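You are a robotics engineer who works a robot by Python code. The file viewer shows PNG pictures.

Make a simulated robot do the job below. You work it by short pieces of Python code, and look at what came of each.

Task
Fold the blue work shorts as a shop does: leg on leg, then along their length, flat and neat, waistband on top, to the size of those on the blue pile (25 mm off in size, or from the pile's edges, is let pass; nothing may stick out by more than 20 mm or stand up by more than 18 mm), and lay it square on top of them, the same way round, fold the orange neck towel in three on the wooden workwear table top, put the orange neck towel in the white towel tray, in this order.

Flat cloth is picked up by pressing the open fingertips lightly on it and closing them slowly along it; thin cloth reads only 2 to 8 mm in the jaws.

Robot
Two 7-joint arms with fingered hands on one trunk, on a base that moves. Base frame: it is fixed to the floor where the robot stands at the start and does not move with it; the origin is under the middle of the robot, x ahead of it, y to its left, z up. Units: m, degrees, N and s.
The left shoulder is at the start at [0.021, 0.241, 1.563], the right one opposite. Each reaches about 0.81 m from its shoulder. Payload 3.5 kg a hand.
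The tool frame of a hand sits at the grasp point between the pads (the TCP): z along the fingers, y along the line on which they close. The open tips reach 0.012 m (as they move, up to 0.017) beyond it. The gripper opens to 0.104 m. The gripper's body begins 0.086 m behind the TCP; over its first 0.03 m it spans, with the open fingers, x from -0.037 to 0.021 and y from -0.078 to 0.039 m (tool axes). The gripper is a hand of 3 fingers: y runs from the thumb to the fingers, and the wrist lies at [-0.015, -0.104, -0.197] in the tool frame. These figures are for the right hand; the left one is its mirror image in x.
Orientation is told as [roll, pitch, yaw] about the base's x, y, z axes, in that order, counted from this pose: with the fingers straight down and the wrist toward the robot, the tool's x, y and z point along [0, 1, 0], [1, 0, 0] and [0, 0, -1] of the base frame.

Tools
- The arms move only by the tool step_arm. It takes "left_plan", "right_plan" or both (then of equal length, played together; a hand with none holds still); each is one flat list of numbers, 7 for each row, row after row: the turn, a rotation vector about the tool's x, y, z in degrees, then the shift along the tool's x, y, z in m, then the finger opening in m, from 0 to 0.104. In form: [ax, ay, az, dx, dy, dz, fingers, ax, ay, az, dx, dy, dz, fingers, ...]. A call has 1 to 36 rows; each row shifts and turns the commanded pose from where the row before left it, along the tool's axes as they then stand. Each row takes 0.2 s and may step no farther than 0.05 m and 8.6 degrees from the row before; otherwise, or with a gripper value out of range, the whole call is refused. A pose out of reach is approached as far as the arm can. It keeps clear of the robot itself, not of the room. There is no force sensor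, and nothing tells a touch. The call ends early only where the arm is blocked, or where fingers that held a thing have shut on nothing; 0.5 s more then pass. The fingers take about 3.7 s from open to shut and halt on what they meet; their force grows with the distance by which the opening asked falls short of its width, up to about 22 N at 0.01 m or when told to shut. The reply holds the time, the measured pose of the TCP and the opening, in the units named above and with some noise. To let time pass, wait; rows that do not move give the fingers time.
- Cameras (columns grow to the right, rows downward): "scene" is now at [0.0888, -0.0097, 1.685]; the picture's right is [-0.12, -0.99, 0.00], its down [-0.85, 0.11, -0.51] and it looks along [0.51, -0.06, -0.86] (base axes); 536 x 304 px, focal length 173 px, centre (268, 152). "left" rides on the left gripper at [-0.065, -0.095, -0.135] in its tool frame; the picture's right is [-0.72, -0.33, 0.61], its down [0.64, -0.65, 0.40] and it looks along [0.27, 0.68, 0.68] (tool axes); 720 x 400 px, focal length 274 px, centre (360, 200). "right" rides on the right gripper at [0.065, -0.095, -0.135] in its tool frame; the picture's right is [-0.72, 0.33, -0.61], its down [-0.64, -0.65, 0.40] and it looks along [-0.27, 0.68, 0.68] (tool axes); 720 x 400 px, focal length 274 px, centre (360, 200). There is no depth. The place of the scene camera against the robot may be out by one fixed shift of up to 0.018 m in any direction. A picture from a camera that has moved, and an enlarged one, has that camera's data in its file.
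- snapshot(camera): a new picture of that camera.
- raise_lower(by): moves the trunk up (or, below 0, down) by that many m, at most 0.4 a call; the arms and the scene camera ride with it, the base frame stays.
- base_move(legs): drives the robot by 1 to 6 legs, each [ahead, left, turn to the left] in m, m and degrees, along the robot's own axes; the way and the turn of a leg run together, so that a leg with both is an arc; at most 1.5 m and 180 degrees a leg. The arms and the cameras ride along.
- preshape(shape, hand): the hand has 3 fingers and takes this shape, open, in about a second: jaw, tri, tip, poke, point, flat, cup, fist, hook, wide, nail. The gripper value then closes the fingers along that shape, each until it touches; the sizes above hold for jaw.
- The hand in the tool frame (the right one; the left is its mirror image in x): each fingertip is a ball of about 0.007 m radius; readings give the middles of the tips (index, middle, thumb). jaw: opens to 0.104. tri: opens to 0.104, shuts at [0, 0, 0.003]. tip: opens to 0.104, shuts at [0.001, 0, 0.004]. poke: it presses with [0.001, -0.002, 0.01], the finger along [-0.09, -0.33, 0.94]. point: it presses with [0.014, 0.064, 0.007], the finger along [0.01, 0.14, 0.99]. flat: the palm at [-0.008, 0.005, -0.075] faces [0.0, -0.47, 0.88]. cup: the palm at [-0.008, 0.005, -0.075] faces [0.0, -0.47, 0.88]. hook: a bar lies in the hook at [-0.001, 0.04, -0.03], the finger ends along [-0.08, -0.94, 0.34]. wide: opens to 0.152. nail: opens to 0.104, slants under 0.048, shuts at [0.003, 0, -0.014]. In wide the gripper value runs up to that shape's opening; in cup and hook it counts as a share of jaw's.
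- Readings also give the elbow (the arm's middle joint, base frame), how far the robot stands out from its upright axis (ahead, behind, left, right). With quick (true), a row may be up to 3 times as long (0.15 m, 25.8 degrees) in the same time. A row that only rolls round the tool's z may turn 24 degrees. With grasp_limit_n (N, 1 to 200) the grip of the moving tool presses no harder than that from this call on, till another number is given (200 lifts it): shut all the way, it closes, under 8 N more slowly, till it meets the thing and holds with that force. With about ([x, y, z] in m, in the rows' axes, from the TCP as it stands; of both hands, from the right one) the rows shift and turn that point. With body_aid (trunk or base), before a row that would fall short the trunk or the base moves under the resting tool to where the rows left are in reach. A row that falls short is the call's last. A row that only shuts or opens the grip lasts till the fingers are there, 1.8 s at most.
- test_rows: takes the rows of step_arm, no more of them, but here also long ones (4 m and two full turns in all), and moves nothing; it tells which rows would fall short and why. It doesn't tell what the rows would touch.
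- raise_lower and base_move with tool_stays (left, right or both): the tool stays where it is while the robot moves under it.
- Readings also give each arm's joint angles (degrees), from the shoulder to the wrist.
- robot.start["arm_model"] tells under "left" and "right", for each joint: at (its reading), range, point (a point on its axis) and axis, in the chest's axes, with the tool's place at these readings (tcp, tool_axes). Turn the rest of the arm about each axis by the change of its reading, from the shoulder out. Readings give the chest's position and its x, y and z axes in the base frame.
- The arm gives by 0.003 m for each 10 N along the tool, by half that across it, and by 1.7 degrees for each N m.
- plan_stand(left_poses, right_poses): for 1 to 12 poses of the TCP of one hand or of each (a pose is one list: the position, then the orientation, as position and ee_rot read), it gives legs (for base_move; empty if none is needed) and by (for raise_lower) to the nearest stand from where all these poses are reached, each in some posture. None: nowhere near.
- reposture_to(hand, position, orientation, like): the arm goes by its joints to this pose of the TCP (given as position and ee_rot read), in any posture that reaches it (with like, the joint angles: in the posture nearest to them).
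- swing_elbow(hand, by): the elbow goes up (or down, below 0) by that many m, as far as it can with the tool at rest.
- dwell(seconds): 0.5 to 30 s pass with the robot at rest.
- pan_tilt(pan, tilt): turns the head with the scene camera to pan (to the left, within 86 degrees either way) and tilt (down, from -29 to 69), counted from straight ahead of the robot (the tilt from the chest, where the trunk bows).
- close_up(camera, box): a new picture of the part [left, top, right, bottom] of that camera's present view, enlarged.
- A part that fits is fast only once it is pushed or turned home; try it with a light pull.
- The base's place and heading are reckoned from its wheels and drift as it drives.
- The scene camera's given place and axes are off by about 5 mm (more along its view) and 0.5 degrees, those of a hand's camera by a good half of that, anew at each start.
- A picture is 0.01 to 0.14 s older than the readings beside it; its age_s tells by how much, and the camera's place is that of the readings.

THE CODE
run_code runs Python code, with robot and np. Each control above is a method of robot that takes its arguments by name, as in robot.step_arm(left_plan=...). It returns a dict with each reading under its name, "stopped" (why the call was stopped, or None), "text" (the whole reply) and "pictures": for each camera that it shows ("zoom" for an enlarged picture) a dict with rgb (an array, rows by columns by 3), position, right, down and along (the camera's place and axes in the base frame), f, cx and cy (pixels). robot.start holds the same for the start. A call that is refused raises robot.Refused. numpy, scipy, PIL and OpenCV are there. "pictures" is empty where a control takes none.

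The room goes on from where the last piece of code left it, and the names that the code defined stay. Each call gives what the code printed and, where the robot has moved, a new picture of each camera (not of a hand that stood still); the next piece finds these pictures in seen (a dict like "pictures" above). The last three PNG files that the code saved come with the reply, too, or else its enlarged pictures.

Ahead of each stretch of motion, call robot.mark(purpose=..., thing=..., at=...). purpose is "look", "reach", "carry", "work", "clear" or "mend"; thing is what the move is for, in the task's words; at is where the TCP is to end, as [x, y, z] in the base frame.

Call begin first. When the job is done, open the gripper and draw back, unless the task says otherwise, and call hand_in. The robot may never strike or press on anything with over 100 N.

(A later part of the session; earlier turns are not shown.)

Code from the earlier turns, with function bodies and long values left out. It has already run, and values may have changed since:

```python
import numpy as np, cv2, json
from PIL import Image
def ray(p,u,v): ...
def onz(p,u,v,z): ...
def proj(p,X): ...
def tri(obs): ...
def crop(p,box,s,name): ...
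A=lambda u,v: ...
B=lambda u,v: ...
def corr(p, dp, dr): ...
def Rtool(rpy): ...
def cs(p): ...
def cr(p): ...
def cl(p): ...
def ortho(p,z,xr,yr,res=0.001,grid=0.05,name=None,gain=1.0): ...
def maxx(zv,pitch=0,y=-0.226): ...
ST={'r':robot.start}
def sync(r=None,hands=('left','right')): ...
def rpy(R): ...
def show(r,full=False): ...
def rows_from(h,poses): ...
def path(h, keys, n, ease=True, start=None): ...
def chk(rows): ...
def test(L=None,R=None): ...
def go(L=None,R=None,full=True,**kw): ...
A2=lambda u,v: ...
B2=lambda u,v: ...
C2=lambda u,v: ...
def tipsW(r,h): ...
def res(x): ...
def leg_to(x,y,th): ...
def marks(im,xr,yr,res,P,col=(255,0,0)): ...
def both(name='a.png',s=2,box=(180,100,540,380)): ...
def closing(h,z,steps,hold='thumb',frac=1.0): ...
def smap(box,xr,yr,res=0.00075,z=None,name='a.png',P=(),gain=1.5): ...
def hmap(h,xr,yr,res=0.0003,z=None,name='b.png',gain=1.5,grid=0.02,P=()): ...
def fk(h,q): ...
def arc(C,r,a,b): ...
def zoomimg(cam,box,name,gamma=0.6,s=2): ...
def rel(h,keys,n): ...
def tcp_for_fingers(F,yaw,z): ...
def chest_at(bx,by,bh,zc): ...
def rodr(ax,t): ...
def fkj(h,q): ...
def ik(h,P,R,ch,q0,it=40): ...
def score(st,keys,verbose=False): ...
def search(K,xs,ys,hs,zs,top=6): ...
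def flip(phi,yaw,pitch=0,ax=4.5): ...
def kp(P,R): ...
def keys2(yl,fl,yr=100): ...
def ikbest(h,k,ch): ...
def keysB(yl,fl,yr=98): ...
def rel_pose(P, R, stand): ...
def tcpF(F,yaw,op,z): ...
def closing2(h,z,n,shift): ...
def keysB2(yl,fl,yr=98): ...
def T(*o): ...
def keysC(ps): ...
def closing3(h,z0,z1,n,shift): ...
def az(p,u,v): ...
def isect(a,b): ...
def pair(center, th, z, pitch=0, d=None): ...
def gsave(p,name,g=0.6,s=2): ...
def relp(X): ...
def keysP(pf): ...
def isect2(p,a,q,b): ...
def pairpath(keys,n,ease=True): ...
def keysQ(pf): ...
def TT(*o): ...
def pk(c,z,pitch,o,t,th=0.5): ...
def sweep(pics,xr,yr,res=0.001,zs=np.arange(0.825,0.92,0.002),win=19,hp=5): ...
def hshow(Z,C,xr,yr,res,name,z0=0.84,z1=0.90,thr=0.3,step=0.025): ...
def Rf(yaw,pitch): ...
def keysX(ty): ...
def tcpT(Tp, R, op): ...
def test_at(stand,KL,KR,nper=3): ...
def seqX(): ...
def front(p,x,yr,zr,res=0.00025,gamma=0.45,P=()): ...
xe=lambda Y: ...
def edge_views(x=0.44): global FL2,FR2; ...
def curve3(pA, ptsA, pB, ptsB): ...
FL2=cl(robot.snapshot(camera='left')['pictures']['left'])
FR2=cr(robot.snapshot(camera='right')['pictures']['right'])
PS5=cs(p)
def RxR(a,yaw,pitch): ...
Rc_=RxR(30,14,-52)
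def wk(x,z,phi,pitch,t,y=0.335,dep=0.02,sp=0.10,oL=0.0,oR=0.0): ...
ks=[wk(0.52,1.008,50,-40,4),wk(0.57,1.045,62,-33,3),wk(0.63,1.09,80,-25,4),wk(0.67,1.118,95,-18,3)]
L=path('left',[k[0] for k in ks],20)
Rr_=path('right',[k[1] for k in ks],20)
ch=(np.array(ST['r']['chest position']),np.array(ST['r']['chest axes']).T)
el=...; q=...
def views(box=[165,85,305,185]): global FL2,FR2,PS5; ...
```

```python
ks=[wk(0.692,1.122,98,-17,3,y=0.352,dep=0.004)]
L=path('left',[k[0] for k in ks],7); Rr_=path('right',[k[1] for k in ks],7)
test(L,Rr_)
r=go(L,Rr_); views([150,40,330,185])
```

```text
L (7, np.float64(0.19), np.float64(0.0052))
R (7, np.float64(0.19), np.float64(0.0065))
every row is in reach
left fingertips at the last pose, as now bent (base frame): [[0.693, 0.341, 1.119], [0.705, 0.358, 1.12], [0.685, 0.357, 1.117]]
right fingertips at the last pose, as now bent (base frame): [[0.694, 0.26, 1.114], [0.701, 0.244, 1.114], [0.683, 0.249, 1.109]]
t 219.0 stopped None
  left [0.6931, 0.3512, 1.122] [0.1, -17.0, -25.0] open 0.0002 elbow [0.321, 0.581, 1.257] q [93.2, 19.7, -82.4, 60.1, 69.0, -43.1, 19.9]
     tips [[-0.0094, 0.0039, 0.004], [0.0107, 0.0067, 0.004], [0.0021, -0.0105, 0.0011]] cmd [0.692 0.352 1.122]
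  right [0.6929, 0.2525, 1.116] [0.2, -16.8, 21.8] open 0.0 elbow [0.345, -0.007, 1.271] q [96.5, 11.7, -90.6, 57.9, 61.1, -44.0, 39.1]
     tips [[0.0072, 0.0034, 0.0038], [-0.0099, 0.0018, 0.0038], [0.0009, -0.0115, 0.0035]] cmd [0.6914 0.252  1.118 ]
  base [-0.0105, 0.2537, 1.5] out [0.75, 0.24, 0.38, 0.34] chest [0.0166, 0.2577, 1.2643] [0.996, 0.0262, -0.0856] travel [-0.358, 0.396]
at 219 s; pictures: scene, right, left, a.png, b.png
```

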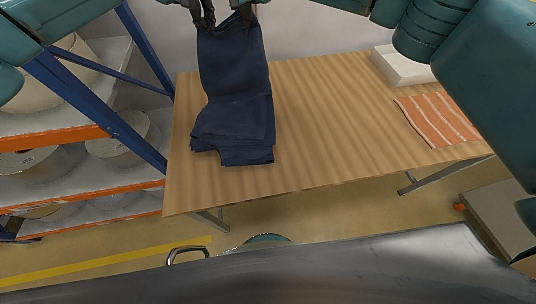

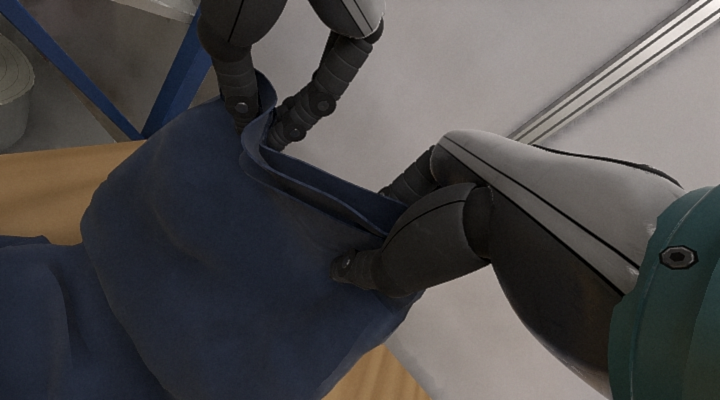

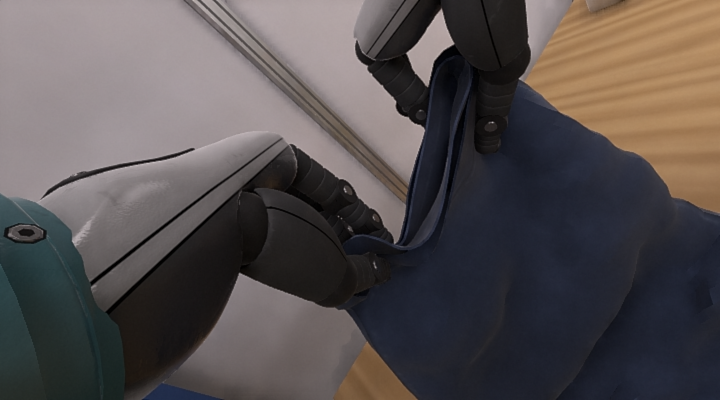

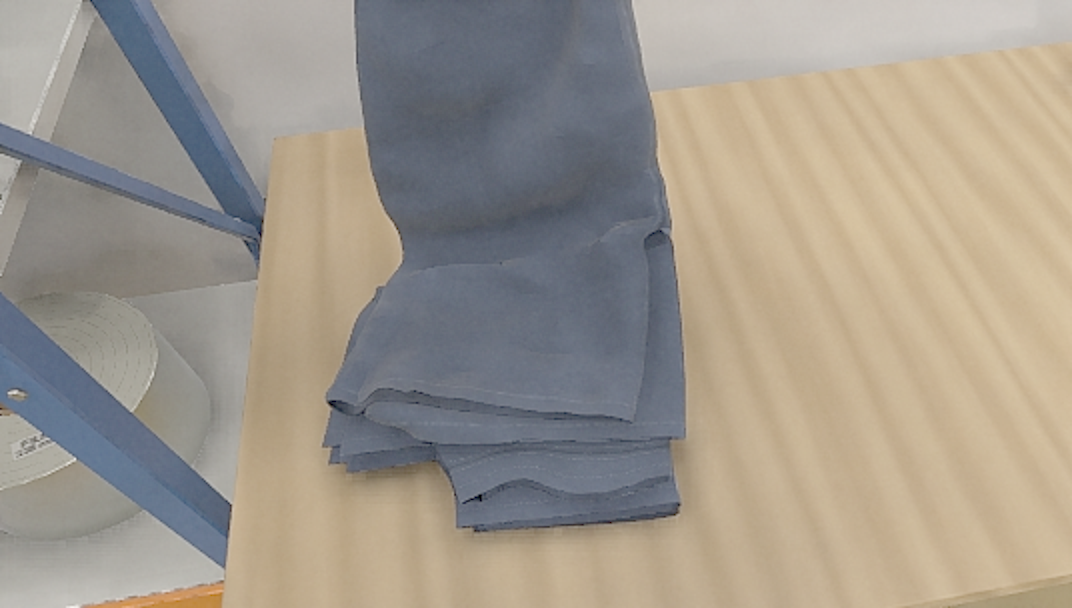

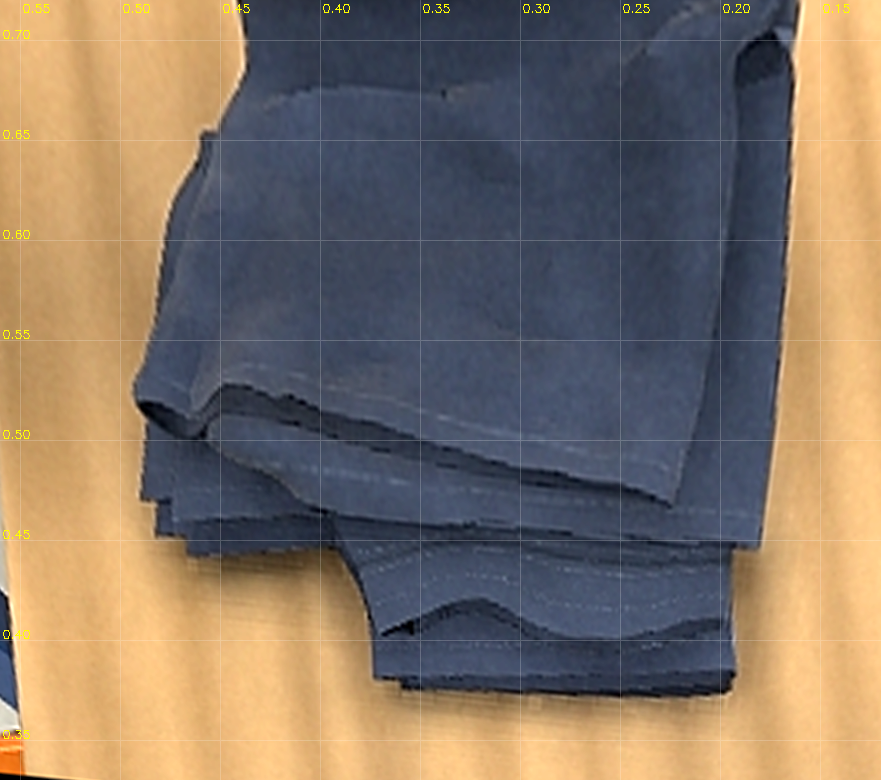

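```python
ZR=cr(zoomimg('right',[0,120,400,400],'b.png',0.4)); ZL=cl(zoomimg('left',[380,100,720,400],'c.png',0.4)); ZS=cs(zoomimg('scene',[185,70,290,135],'a.png',0.4))
```

```text
at 219 s; pictures: b.png, c.png, a.png
```

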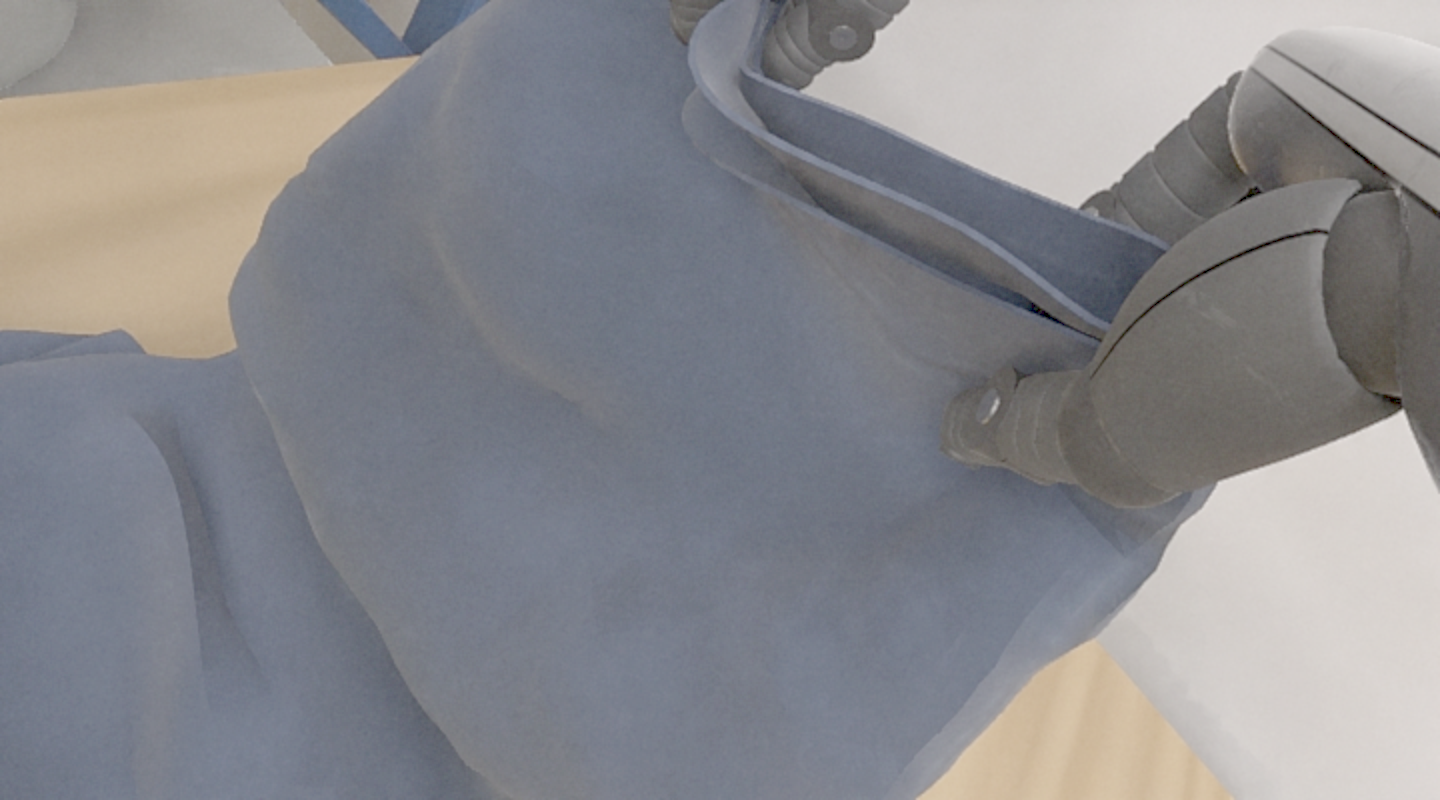

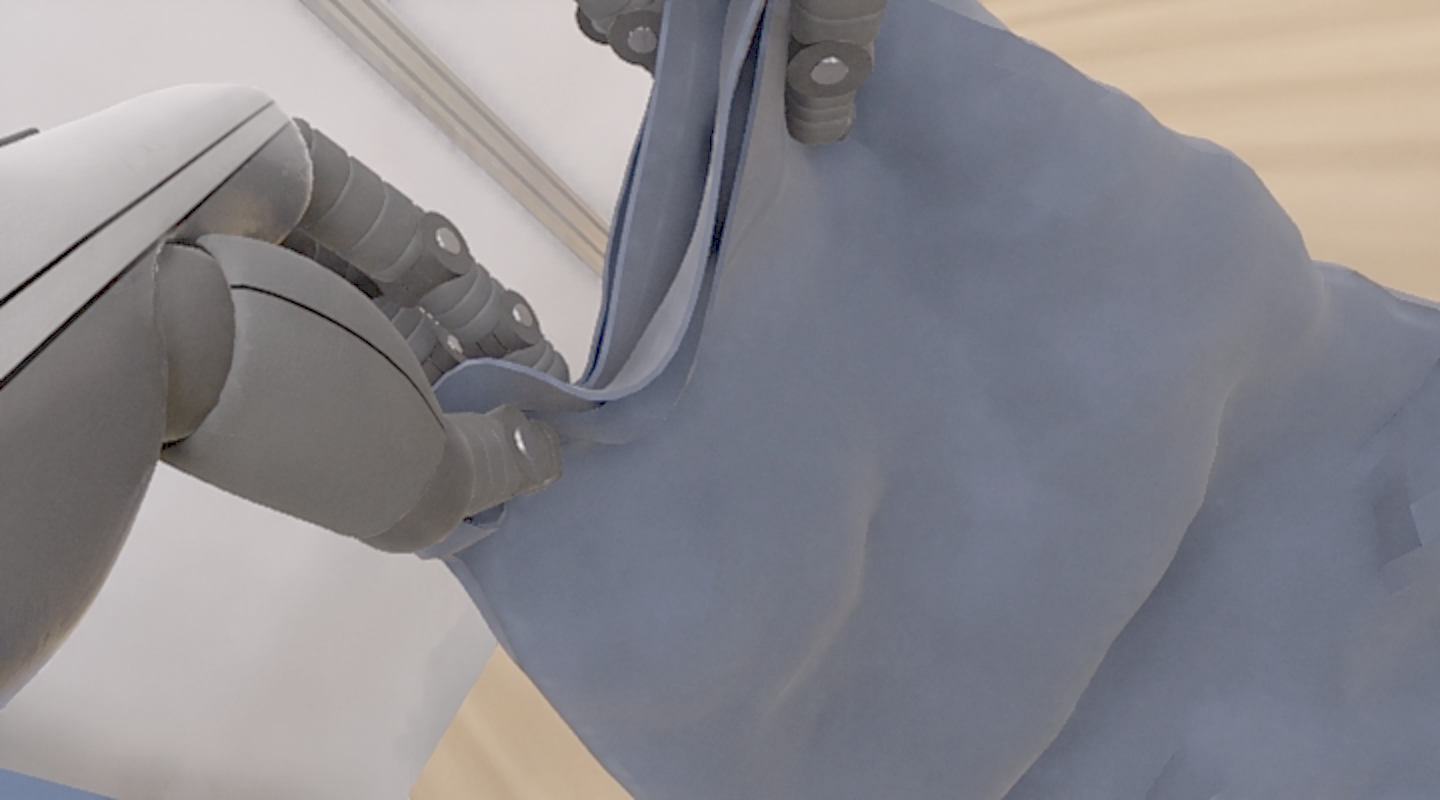

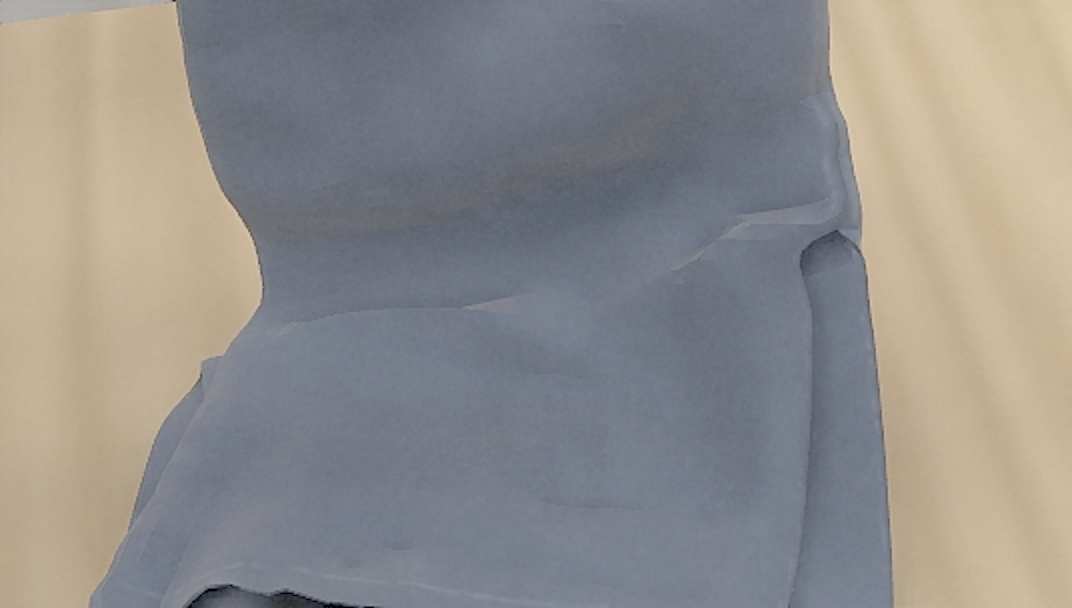

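```python
ks=[wk(0.70,1.131,98,-17,3,y=0.364,dep=0.014)]
L=path('left',[k[0] for k in ks],5); Rr_=path('right',[k[1] for k in ks],5)
test(L,Rr_)
r=go(L,Rr_); views([150,40,330,185])
```

```text
L (5, np.float64(0.0), np.float64(0.0044))
R (5, np.float64(0.0), np.float64(0.0036))
every row is in reach
left fingertips at the last pose, as now bent (base frame): [[0.702, 0.353, 1.128], [0.713, 0.37, 1.129], [0.694, 0.369, 1.126]]
right fingertips at the last pose, as now bent (base frame): [[0.701, 0.272, 1.113], [0.706, 0.255, 1.113], [0.69, 0.261, 1.108]]
t 220.9 stopped None
  left [0.7014, 0.3632, 1.1309] [0.1, -17.0, -24.9] open 0.0002 elbow [0.322, 0.58, 1.261] q [93.7, 19.4, -81.1, 56.6, 72.1, -43.5, 15.0]
     tips [[-0.0094, 0.0039, 0.004], [0.0107, 0.0067, 0.004], [0.0021, -0.0105, 0.0011]] cmd [0.7   0.364 1.131]
  right [0.7, 0.264, 1.1155] [0.3, -16.8, 21.7] open 0.0 elbow [0.346, 0.011, 1.269] q [96.2, 8.2, -90.0, 52.6, 62.4, -43.3, 36.5]
     tips [[0.0072, 0.0034, 0.0038], [-0.0099, 0.0018, 0.0038], [0.0009, -0.0115, 0.0035]] cmd [0.6981 0.264  1.1171]
  base [-0.0105, 0.2537, 1.5] out [0.76, 0.24, 0.38, 0.32] chest [0.0166, 0.2579, 1.2643] [0.996, 0.0262, -0.0856] travel [-0.358, 0.396]
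at 221 s; pictures: scene, right, left, a.png, b.png
```

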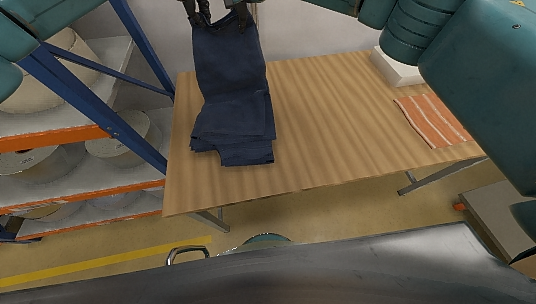

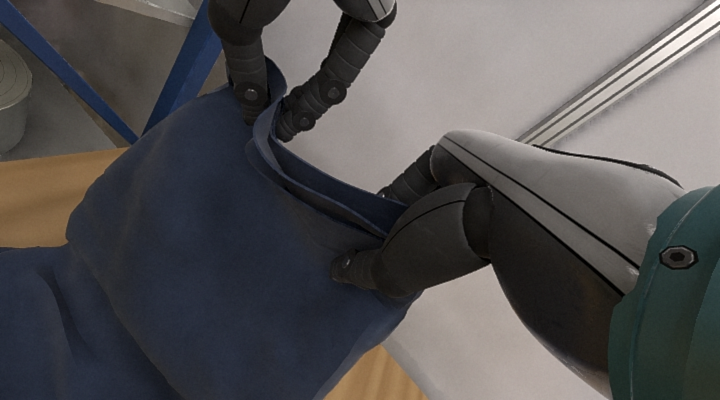

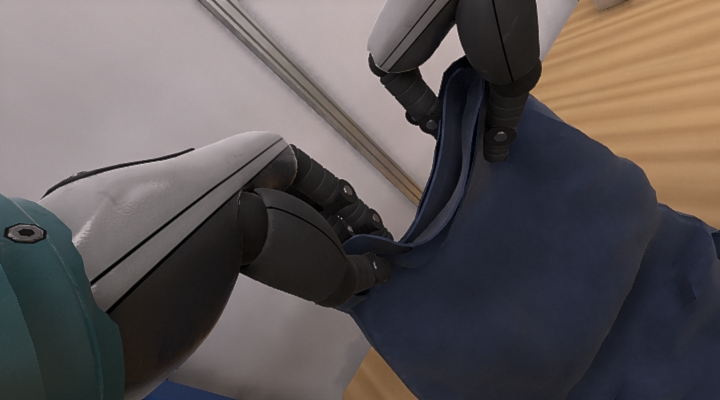

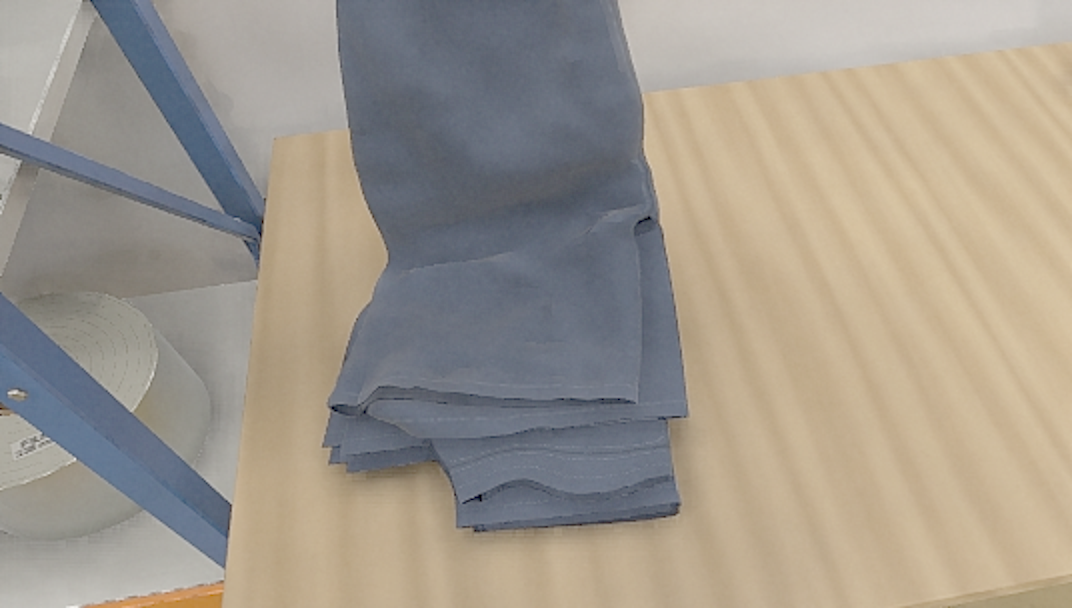

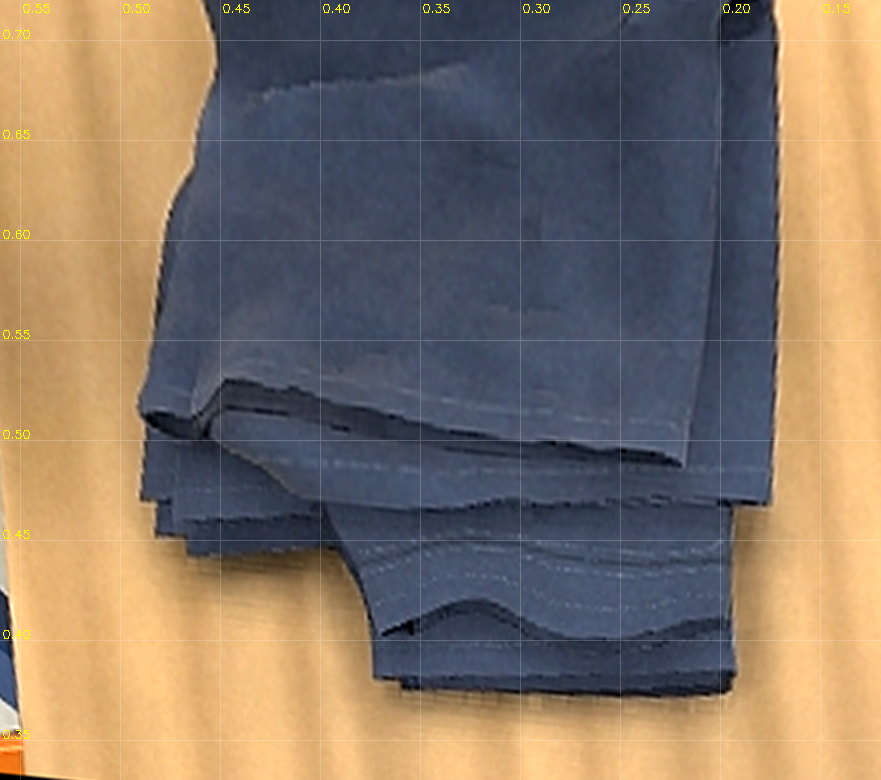

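```python
ks=[wk(0.615,1.205,95,-20,3,y=0.366,dep=0.02)]
L=path('left',[k[0] for k in ks],10); Rr_=path('right',[k[1] for k in ks],10)
test(L,Rr_)
q=np.array(ST['r']['left_joint angles'])
for P,R,o in L[1::4]:
    q,err,mg,el=ik('left',P,R,ch,q,8); print(P.round(3),el.round(3),round(err,4),q.round(0))
```

```text
L (10, np.float64(0.39), np.float64(0.0147))
R (10, np.float64(0.39), np.float64(0.0141))
every row is in reach
left fingertips at the last pose, as now bent (base frame): [[0.617, 0.355, 1.202], [0.628, 0.372, 1.203], [0.609, 0.371, 1.2]]
right fingertips at the last pose, as now bent (base frame): [[0.616, 0.274, 1.181], [0.622, 0.258, 1.181], [0.605, 0.263, 1.176]]
[0.688 0.364 1.142] [0.317 0.596 1.261] 0.0 [ 94.  22. -80.  63.  69. -46.  19.]
[0.646 0.365 1.178] [0.302 0.632 1.274] 0.0 [ 96.  30. -79.  80.  64. -51.  30.]
[0.615 0.366 1.205] [0.291 0.651 1.282] 0.0 [ 98.  34. -77.  89.  62. -56.  35.]
at 221 s; pictures: scene
```

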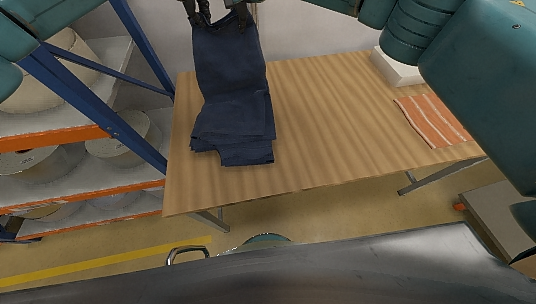

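```python
robot.mark(purpose='mend',thing='blue work shorts',at=[0.615,0.316,1.195])
r=go(L,Rr_); views([150,40,330,185])
```

```text
t 223.8 stopped None
  left [0.6163, 0.365, 1.2049] [0.1, -20.2, -24.8] open 0.0002 elbow [0.29, 0.652, 1.291] q [100.4, 34.2, -80.6, 89.2, 63.3, -53.4, 36.8]
     tips [[-0.0094, 0.0039, 0.004], [0.0107, 0.0067, 0.004], [0.0021, -0.0105, 0.0011]] cmd [0.615 0.366 1.205]
  right [0.6148, 0.2663, 1.1838] [0.3, -19.8, 21.9] open 0.0 elbow [0.333, -0.054, 1.313] q [105.2, 20.7, -90.8, 85.9, 54.0, -56.0, 58.4]
     tips [[0.0072, 0.0034, 0.0038], [-0.0099, 0.0018, 0.0038], [0.0009, -0.0115, 0.0035]] cmd [0.6133 0.266  1.1851]
  base [-0.0105, 0.2537, 1.5] out [0.67, 0.24, 0.46, 0.38] chest [0.0167, 0.2578, 1.263] [0.9959, 0.0262, -0.0863] travel [-0.358, 0.396]
at 224 s; pictures: scene, right, left, a.png, b.png
```

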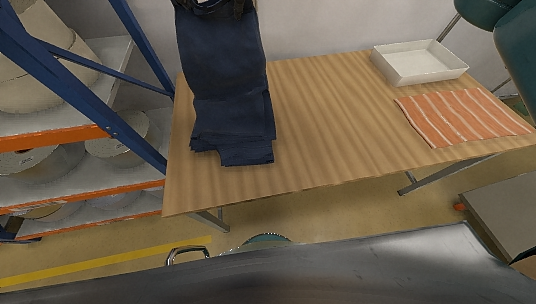

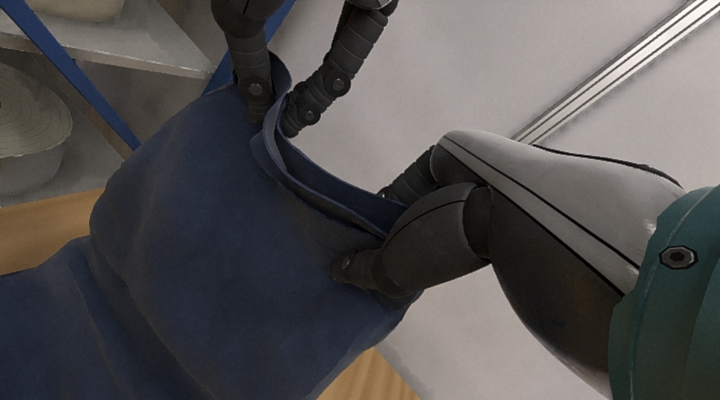

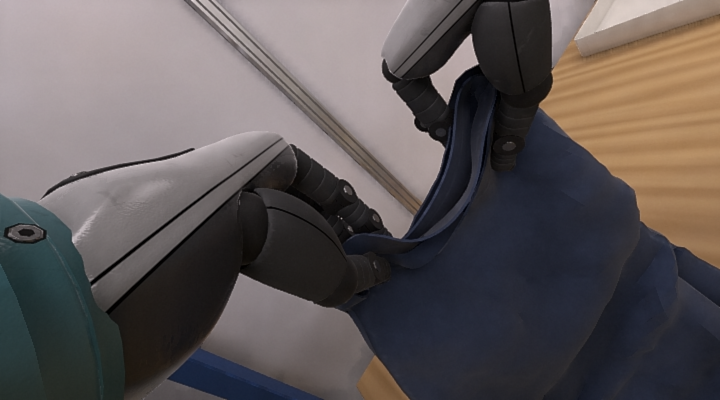

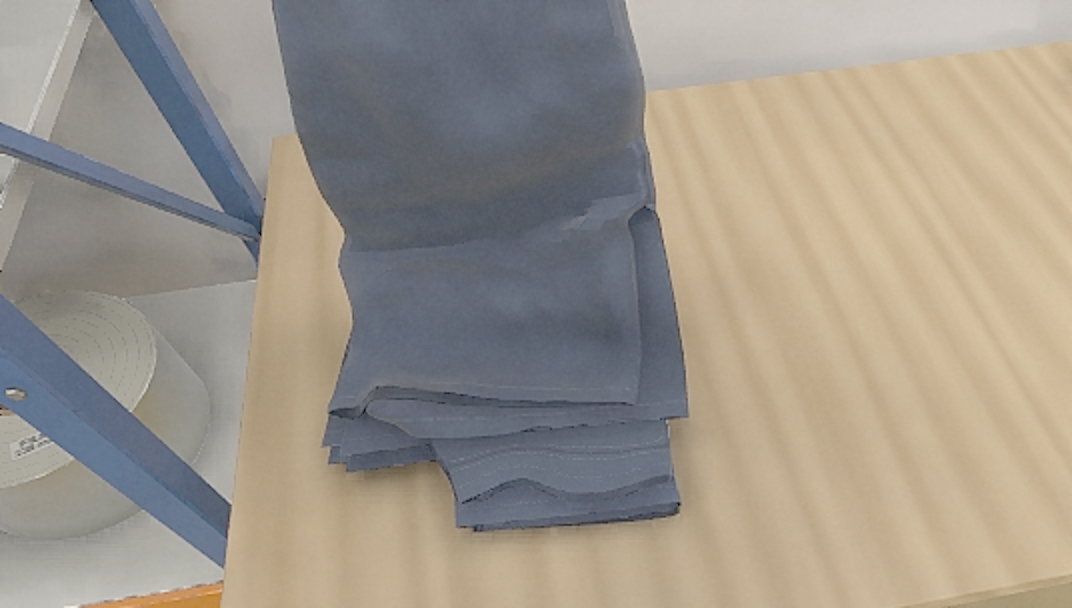

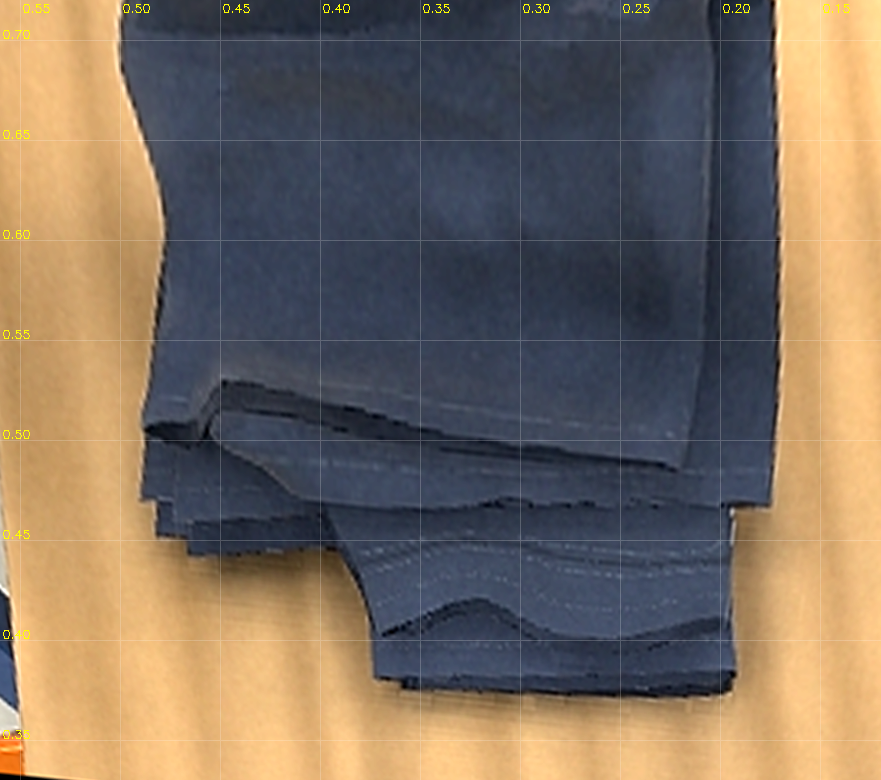

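```python
ks=[wk(0.565,1.255,95,-22,3,y=0.372,dep=0.02)]
L=path('left',[k[0] for k in ks],7); Rr_=path('right',[k[1] for k in ks],7)
test(L,Rr_)
r=go(L,Rr_); views([150,40,330,185])
```

```text
L (7, np.float64(0.37), np.float64(0.0132))
R (7, np.float64(0.37), np.float64(0.0132))
every row is in reach
left fingertips at the last pose, as now bent (base frame): [[0.567, 0.361, 1.253], [0.578, 0.378, 1.254], [0.559, 0.377, 1.249]]
right fingertips at the last pose, as now bent (base frame): [[0.567, 0.28, 1.231], [0.572, 0.263, 1.231], [0.556, 0.269, 1.226]]
t 225.9 stopped None
  left [0.5668, 0.3715, 1.2551] [0.2, -21.6, -24.8] open 0.0001 elbow [0.269, 0.677, 1.316] q [104.8, 39.9, -78.0, 101.0, 64.6, -59.8, 42.2]
     tips [[-0.0094, 0.0039, 0.004], [0.0107, 0.0067, 0.004], [0.0021, -0.0105, 0.0011]] cmd [0.565 0.372 1.255]
  right [0.5653, 0.2719, 1.234] [0.1, -21.9, 22.0] open 0.0 elbow [0.3229, -0.068, 1.341] q [109.5, 23.4, -87.7, 97.6, 53.7, -64.1, 64.5]
     tips [[0.0072, 0.0034, 0.0038], [-0.0099, 0.0018, 0.0038], [0.0009, -0.0115, 0.0035]] cmd [0.5633 0.272  1.2351]
  base [-0.0105, 0.2537, 1.5] out [0.62, 0.24, 0.48, 0.39] chest [0.0159, 0.2577, 1.268] [0.9962, 0.0263, -0.0834] travel [-0.358, 0.396]
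at 227 s; pictures: scene, right, left, a.png, b.png
```

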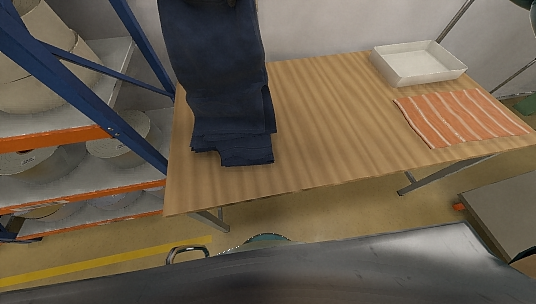

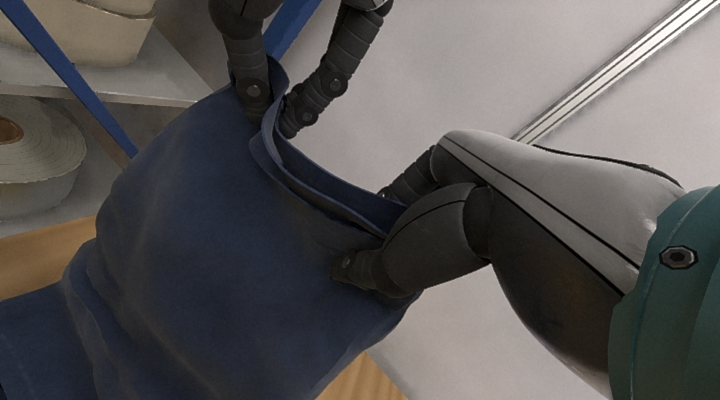

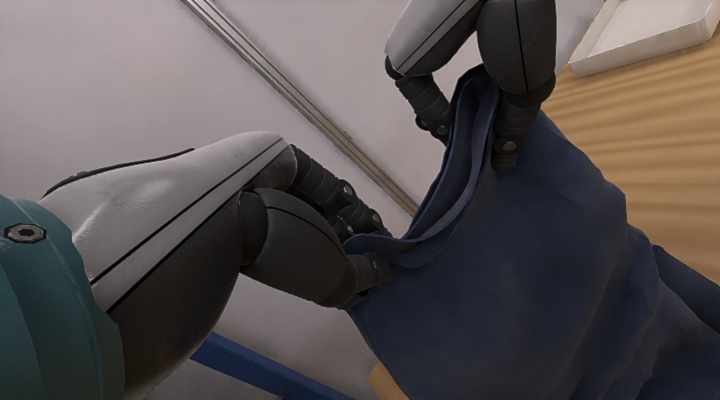

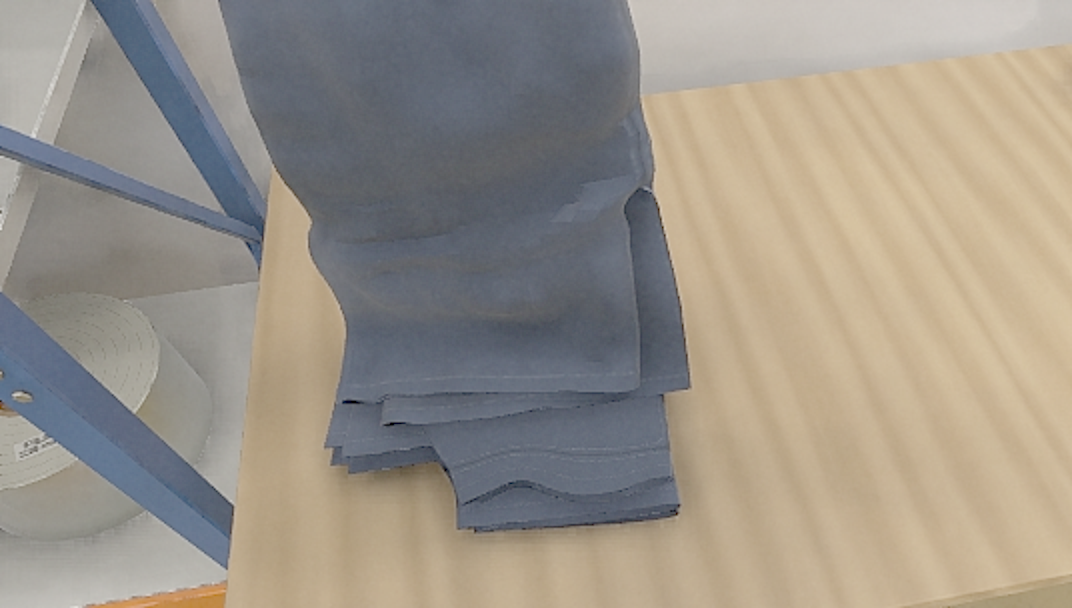

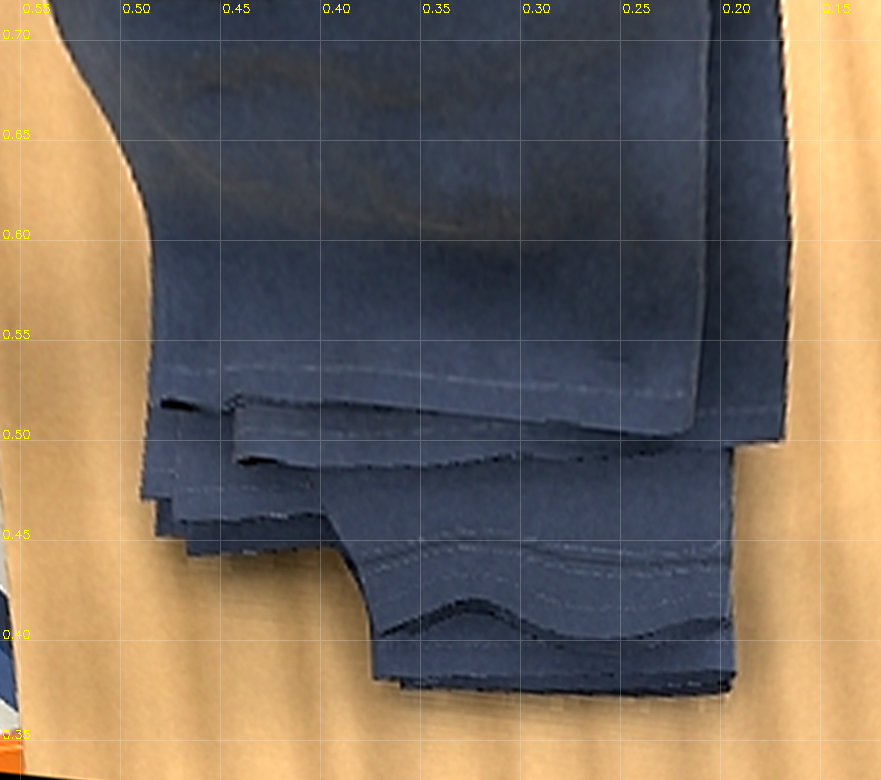

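```python
ks=[wk(0.558,1.255,95,-22,3,y=0.392,dep=0.023)]
L=path('left',[k[0] for k in ks],5); Rr_=path('right',[k[1] for k in ks],5)
r=go(L,Rr_); views([150,40,330,185])
```

```text
t 228.1 stopped None
  left [0.5593, 0.3911, 1.2547] [0.2, -22.1, -24.9] open 0.0001 elbow [0.257, 0.694, 1.311] q [104.1, 43.9, -77.1, 103.8, 65.5, -59.1, 40.8]
     tips [[-0.0094, 0.0039, 0.004], [0.0107, 0.0067, 0.004], [0.0021, -0.0105, 0.0011]] cmd [0.558 0.392 1.255]
  right [0.5579, 0.292, 1.2305] [0.1, -21.8, 22.0] open 0.0 elbow [0.327, -0.053, 1.341] q [109.2, 20.3, -87.6, 97.1, 52.3, -65.7, 66.8]
     tips [[0.0072, 0.0034, 0.0038], [-0.0099, 0.0018, 0.0038], [0.0009, -0.0115, 0.0035]] cmd [0.556  0.292  1.2321]
  base [-0.0105, 0.2537, 1.5] out [0.62, 0.24, 0.5, 0.38] chest [0.0158, 0.2577, 1.268] [0.9962, 0.0262, -0.0833] travel [-0.358, 0.396]
at 229 s; pictures: scene, right, left, a.png, b.png
```

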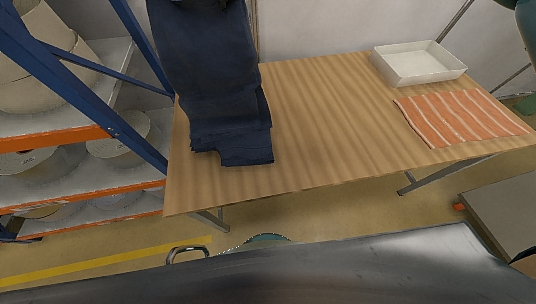

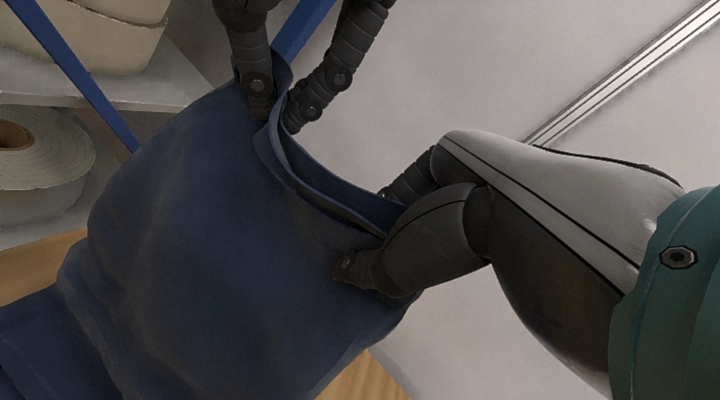

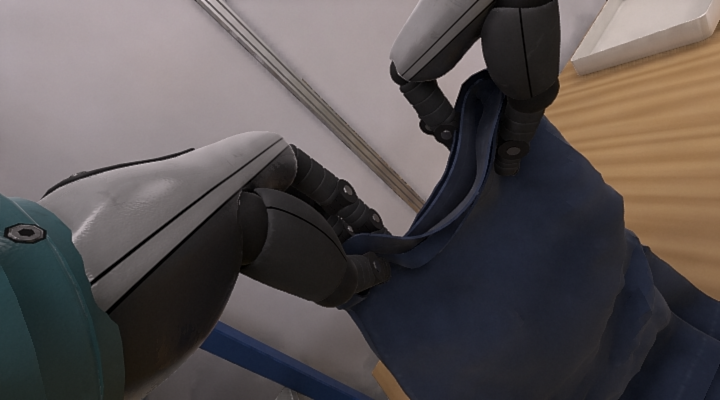

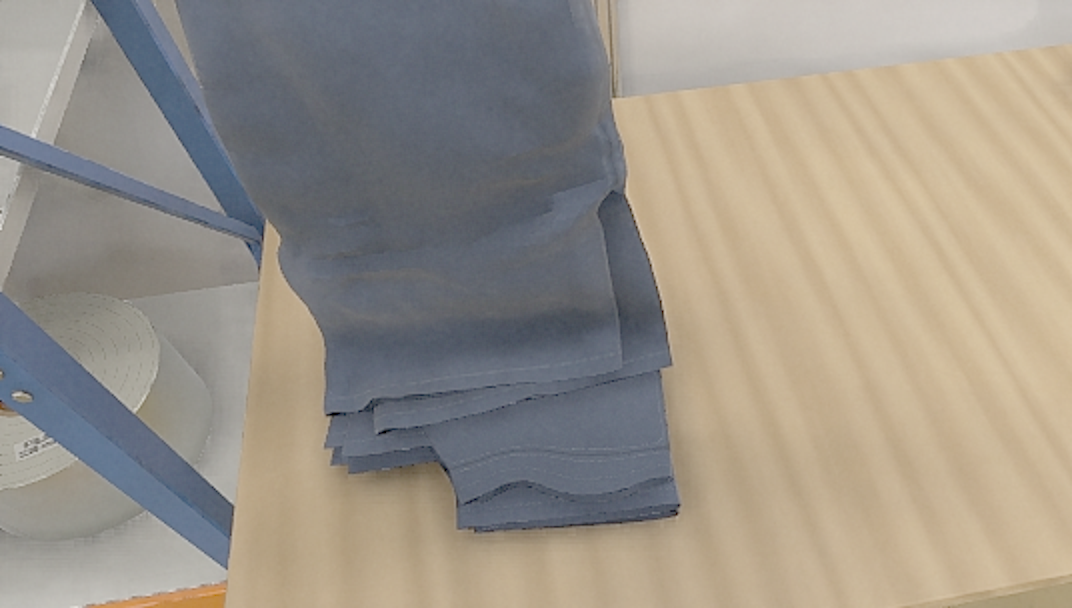

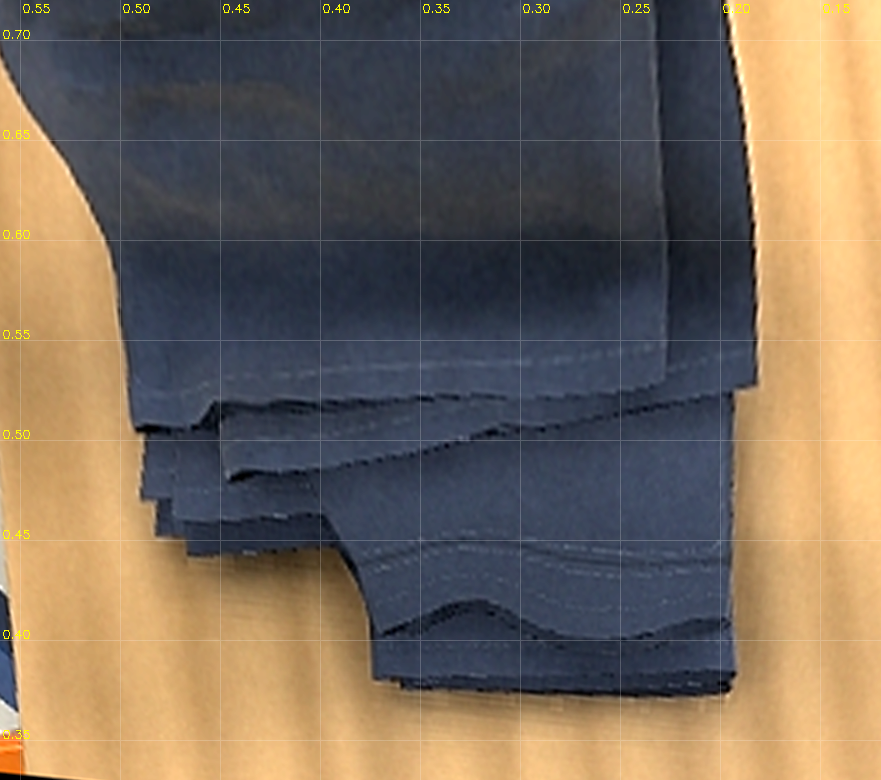

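```python
ks=[wk(0.52,1.262,92,-24,3,y=0.393,dep=0.023),wk(0.525,1.24,92,-24,2,y=0.392,dep=0.023),wk(0.59,1.185,95,-21,5,y=0.384,dep=0.023)]
L=path('left',[k[0] for k in ks],13); Rr_=path('right',[k[1] for k in ks],13)
test(L,Rr_)
r=go(L,Rr_); views([150,40,330,185])
```

```text
L (13, np.float64(0.59), np.float64(0.0154))
R (13, np.float64(0.59), np.float64(0.0152))
every row is in reach
left fingertips at the last pose, as now bent (base frame): [[0.592, 0.373, 1.183], [0.603, 0.39, 1.184], [0.584, 0.389, 1.18]]
right fingertips at the last pose, as now bent (base frame): [[0.591, 0.291, 1.158], [0.597, 0.275, 1.158], [0.58, 0.28, 1.153]]
t 231.6 stopped None
  left [0.5909, 0.3826, 1.1847] [0.1, -21.0, -24.9] open 0.0001 elbow [0.272, 0.681, 1.28] q [97.9, 40.8, -81.1, 98.8, 59.1, -52.4, 41.4]
     tips [[-0.0094, 0.0039, 0.004], [0.0107, 0.0067, 0.004], [0.0021, -0.0105, 0.0011]] cmd [0.59  0.384 1.185]
  right [0.5896, 0.2838, 1.1609] [0.4, -20.8, 22.1] open 0.0 elbow [0.334, -0.054, 1.304] q [103.5, 20.6, -92.7, 92.8, 46.9, -57.8, 67.2]
     tips [[0.0072, 0.0034, 0.0038], [-0.0099, 0.0018, 0.0038], [0.0009, -0.0115, 0.0035]] cmd [0.588  0.284  1.1621]
  base [-0.0105, 0.2537, 1.5] out [0.65, 0.24, 0.48, 0.38] chest [0.0166, 0.2578, 1.2639] [0.996, 0.0263, -0.0858] travel [-0.358, 0.396]
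at 233 s; pictures: scene, right, left, a.png, b.png
```

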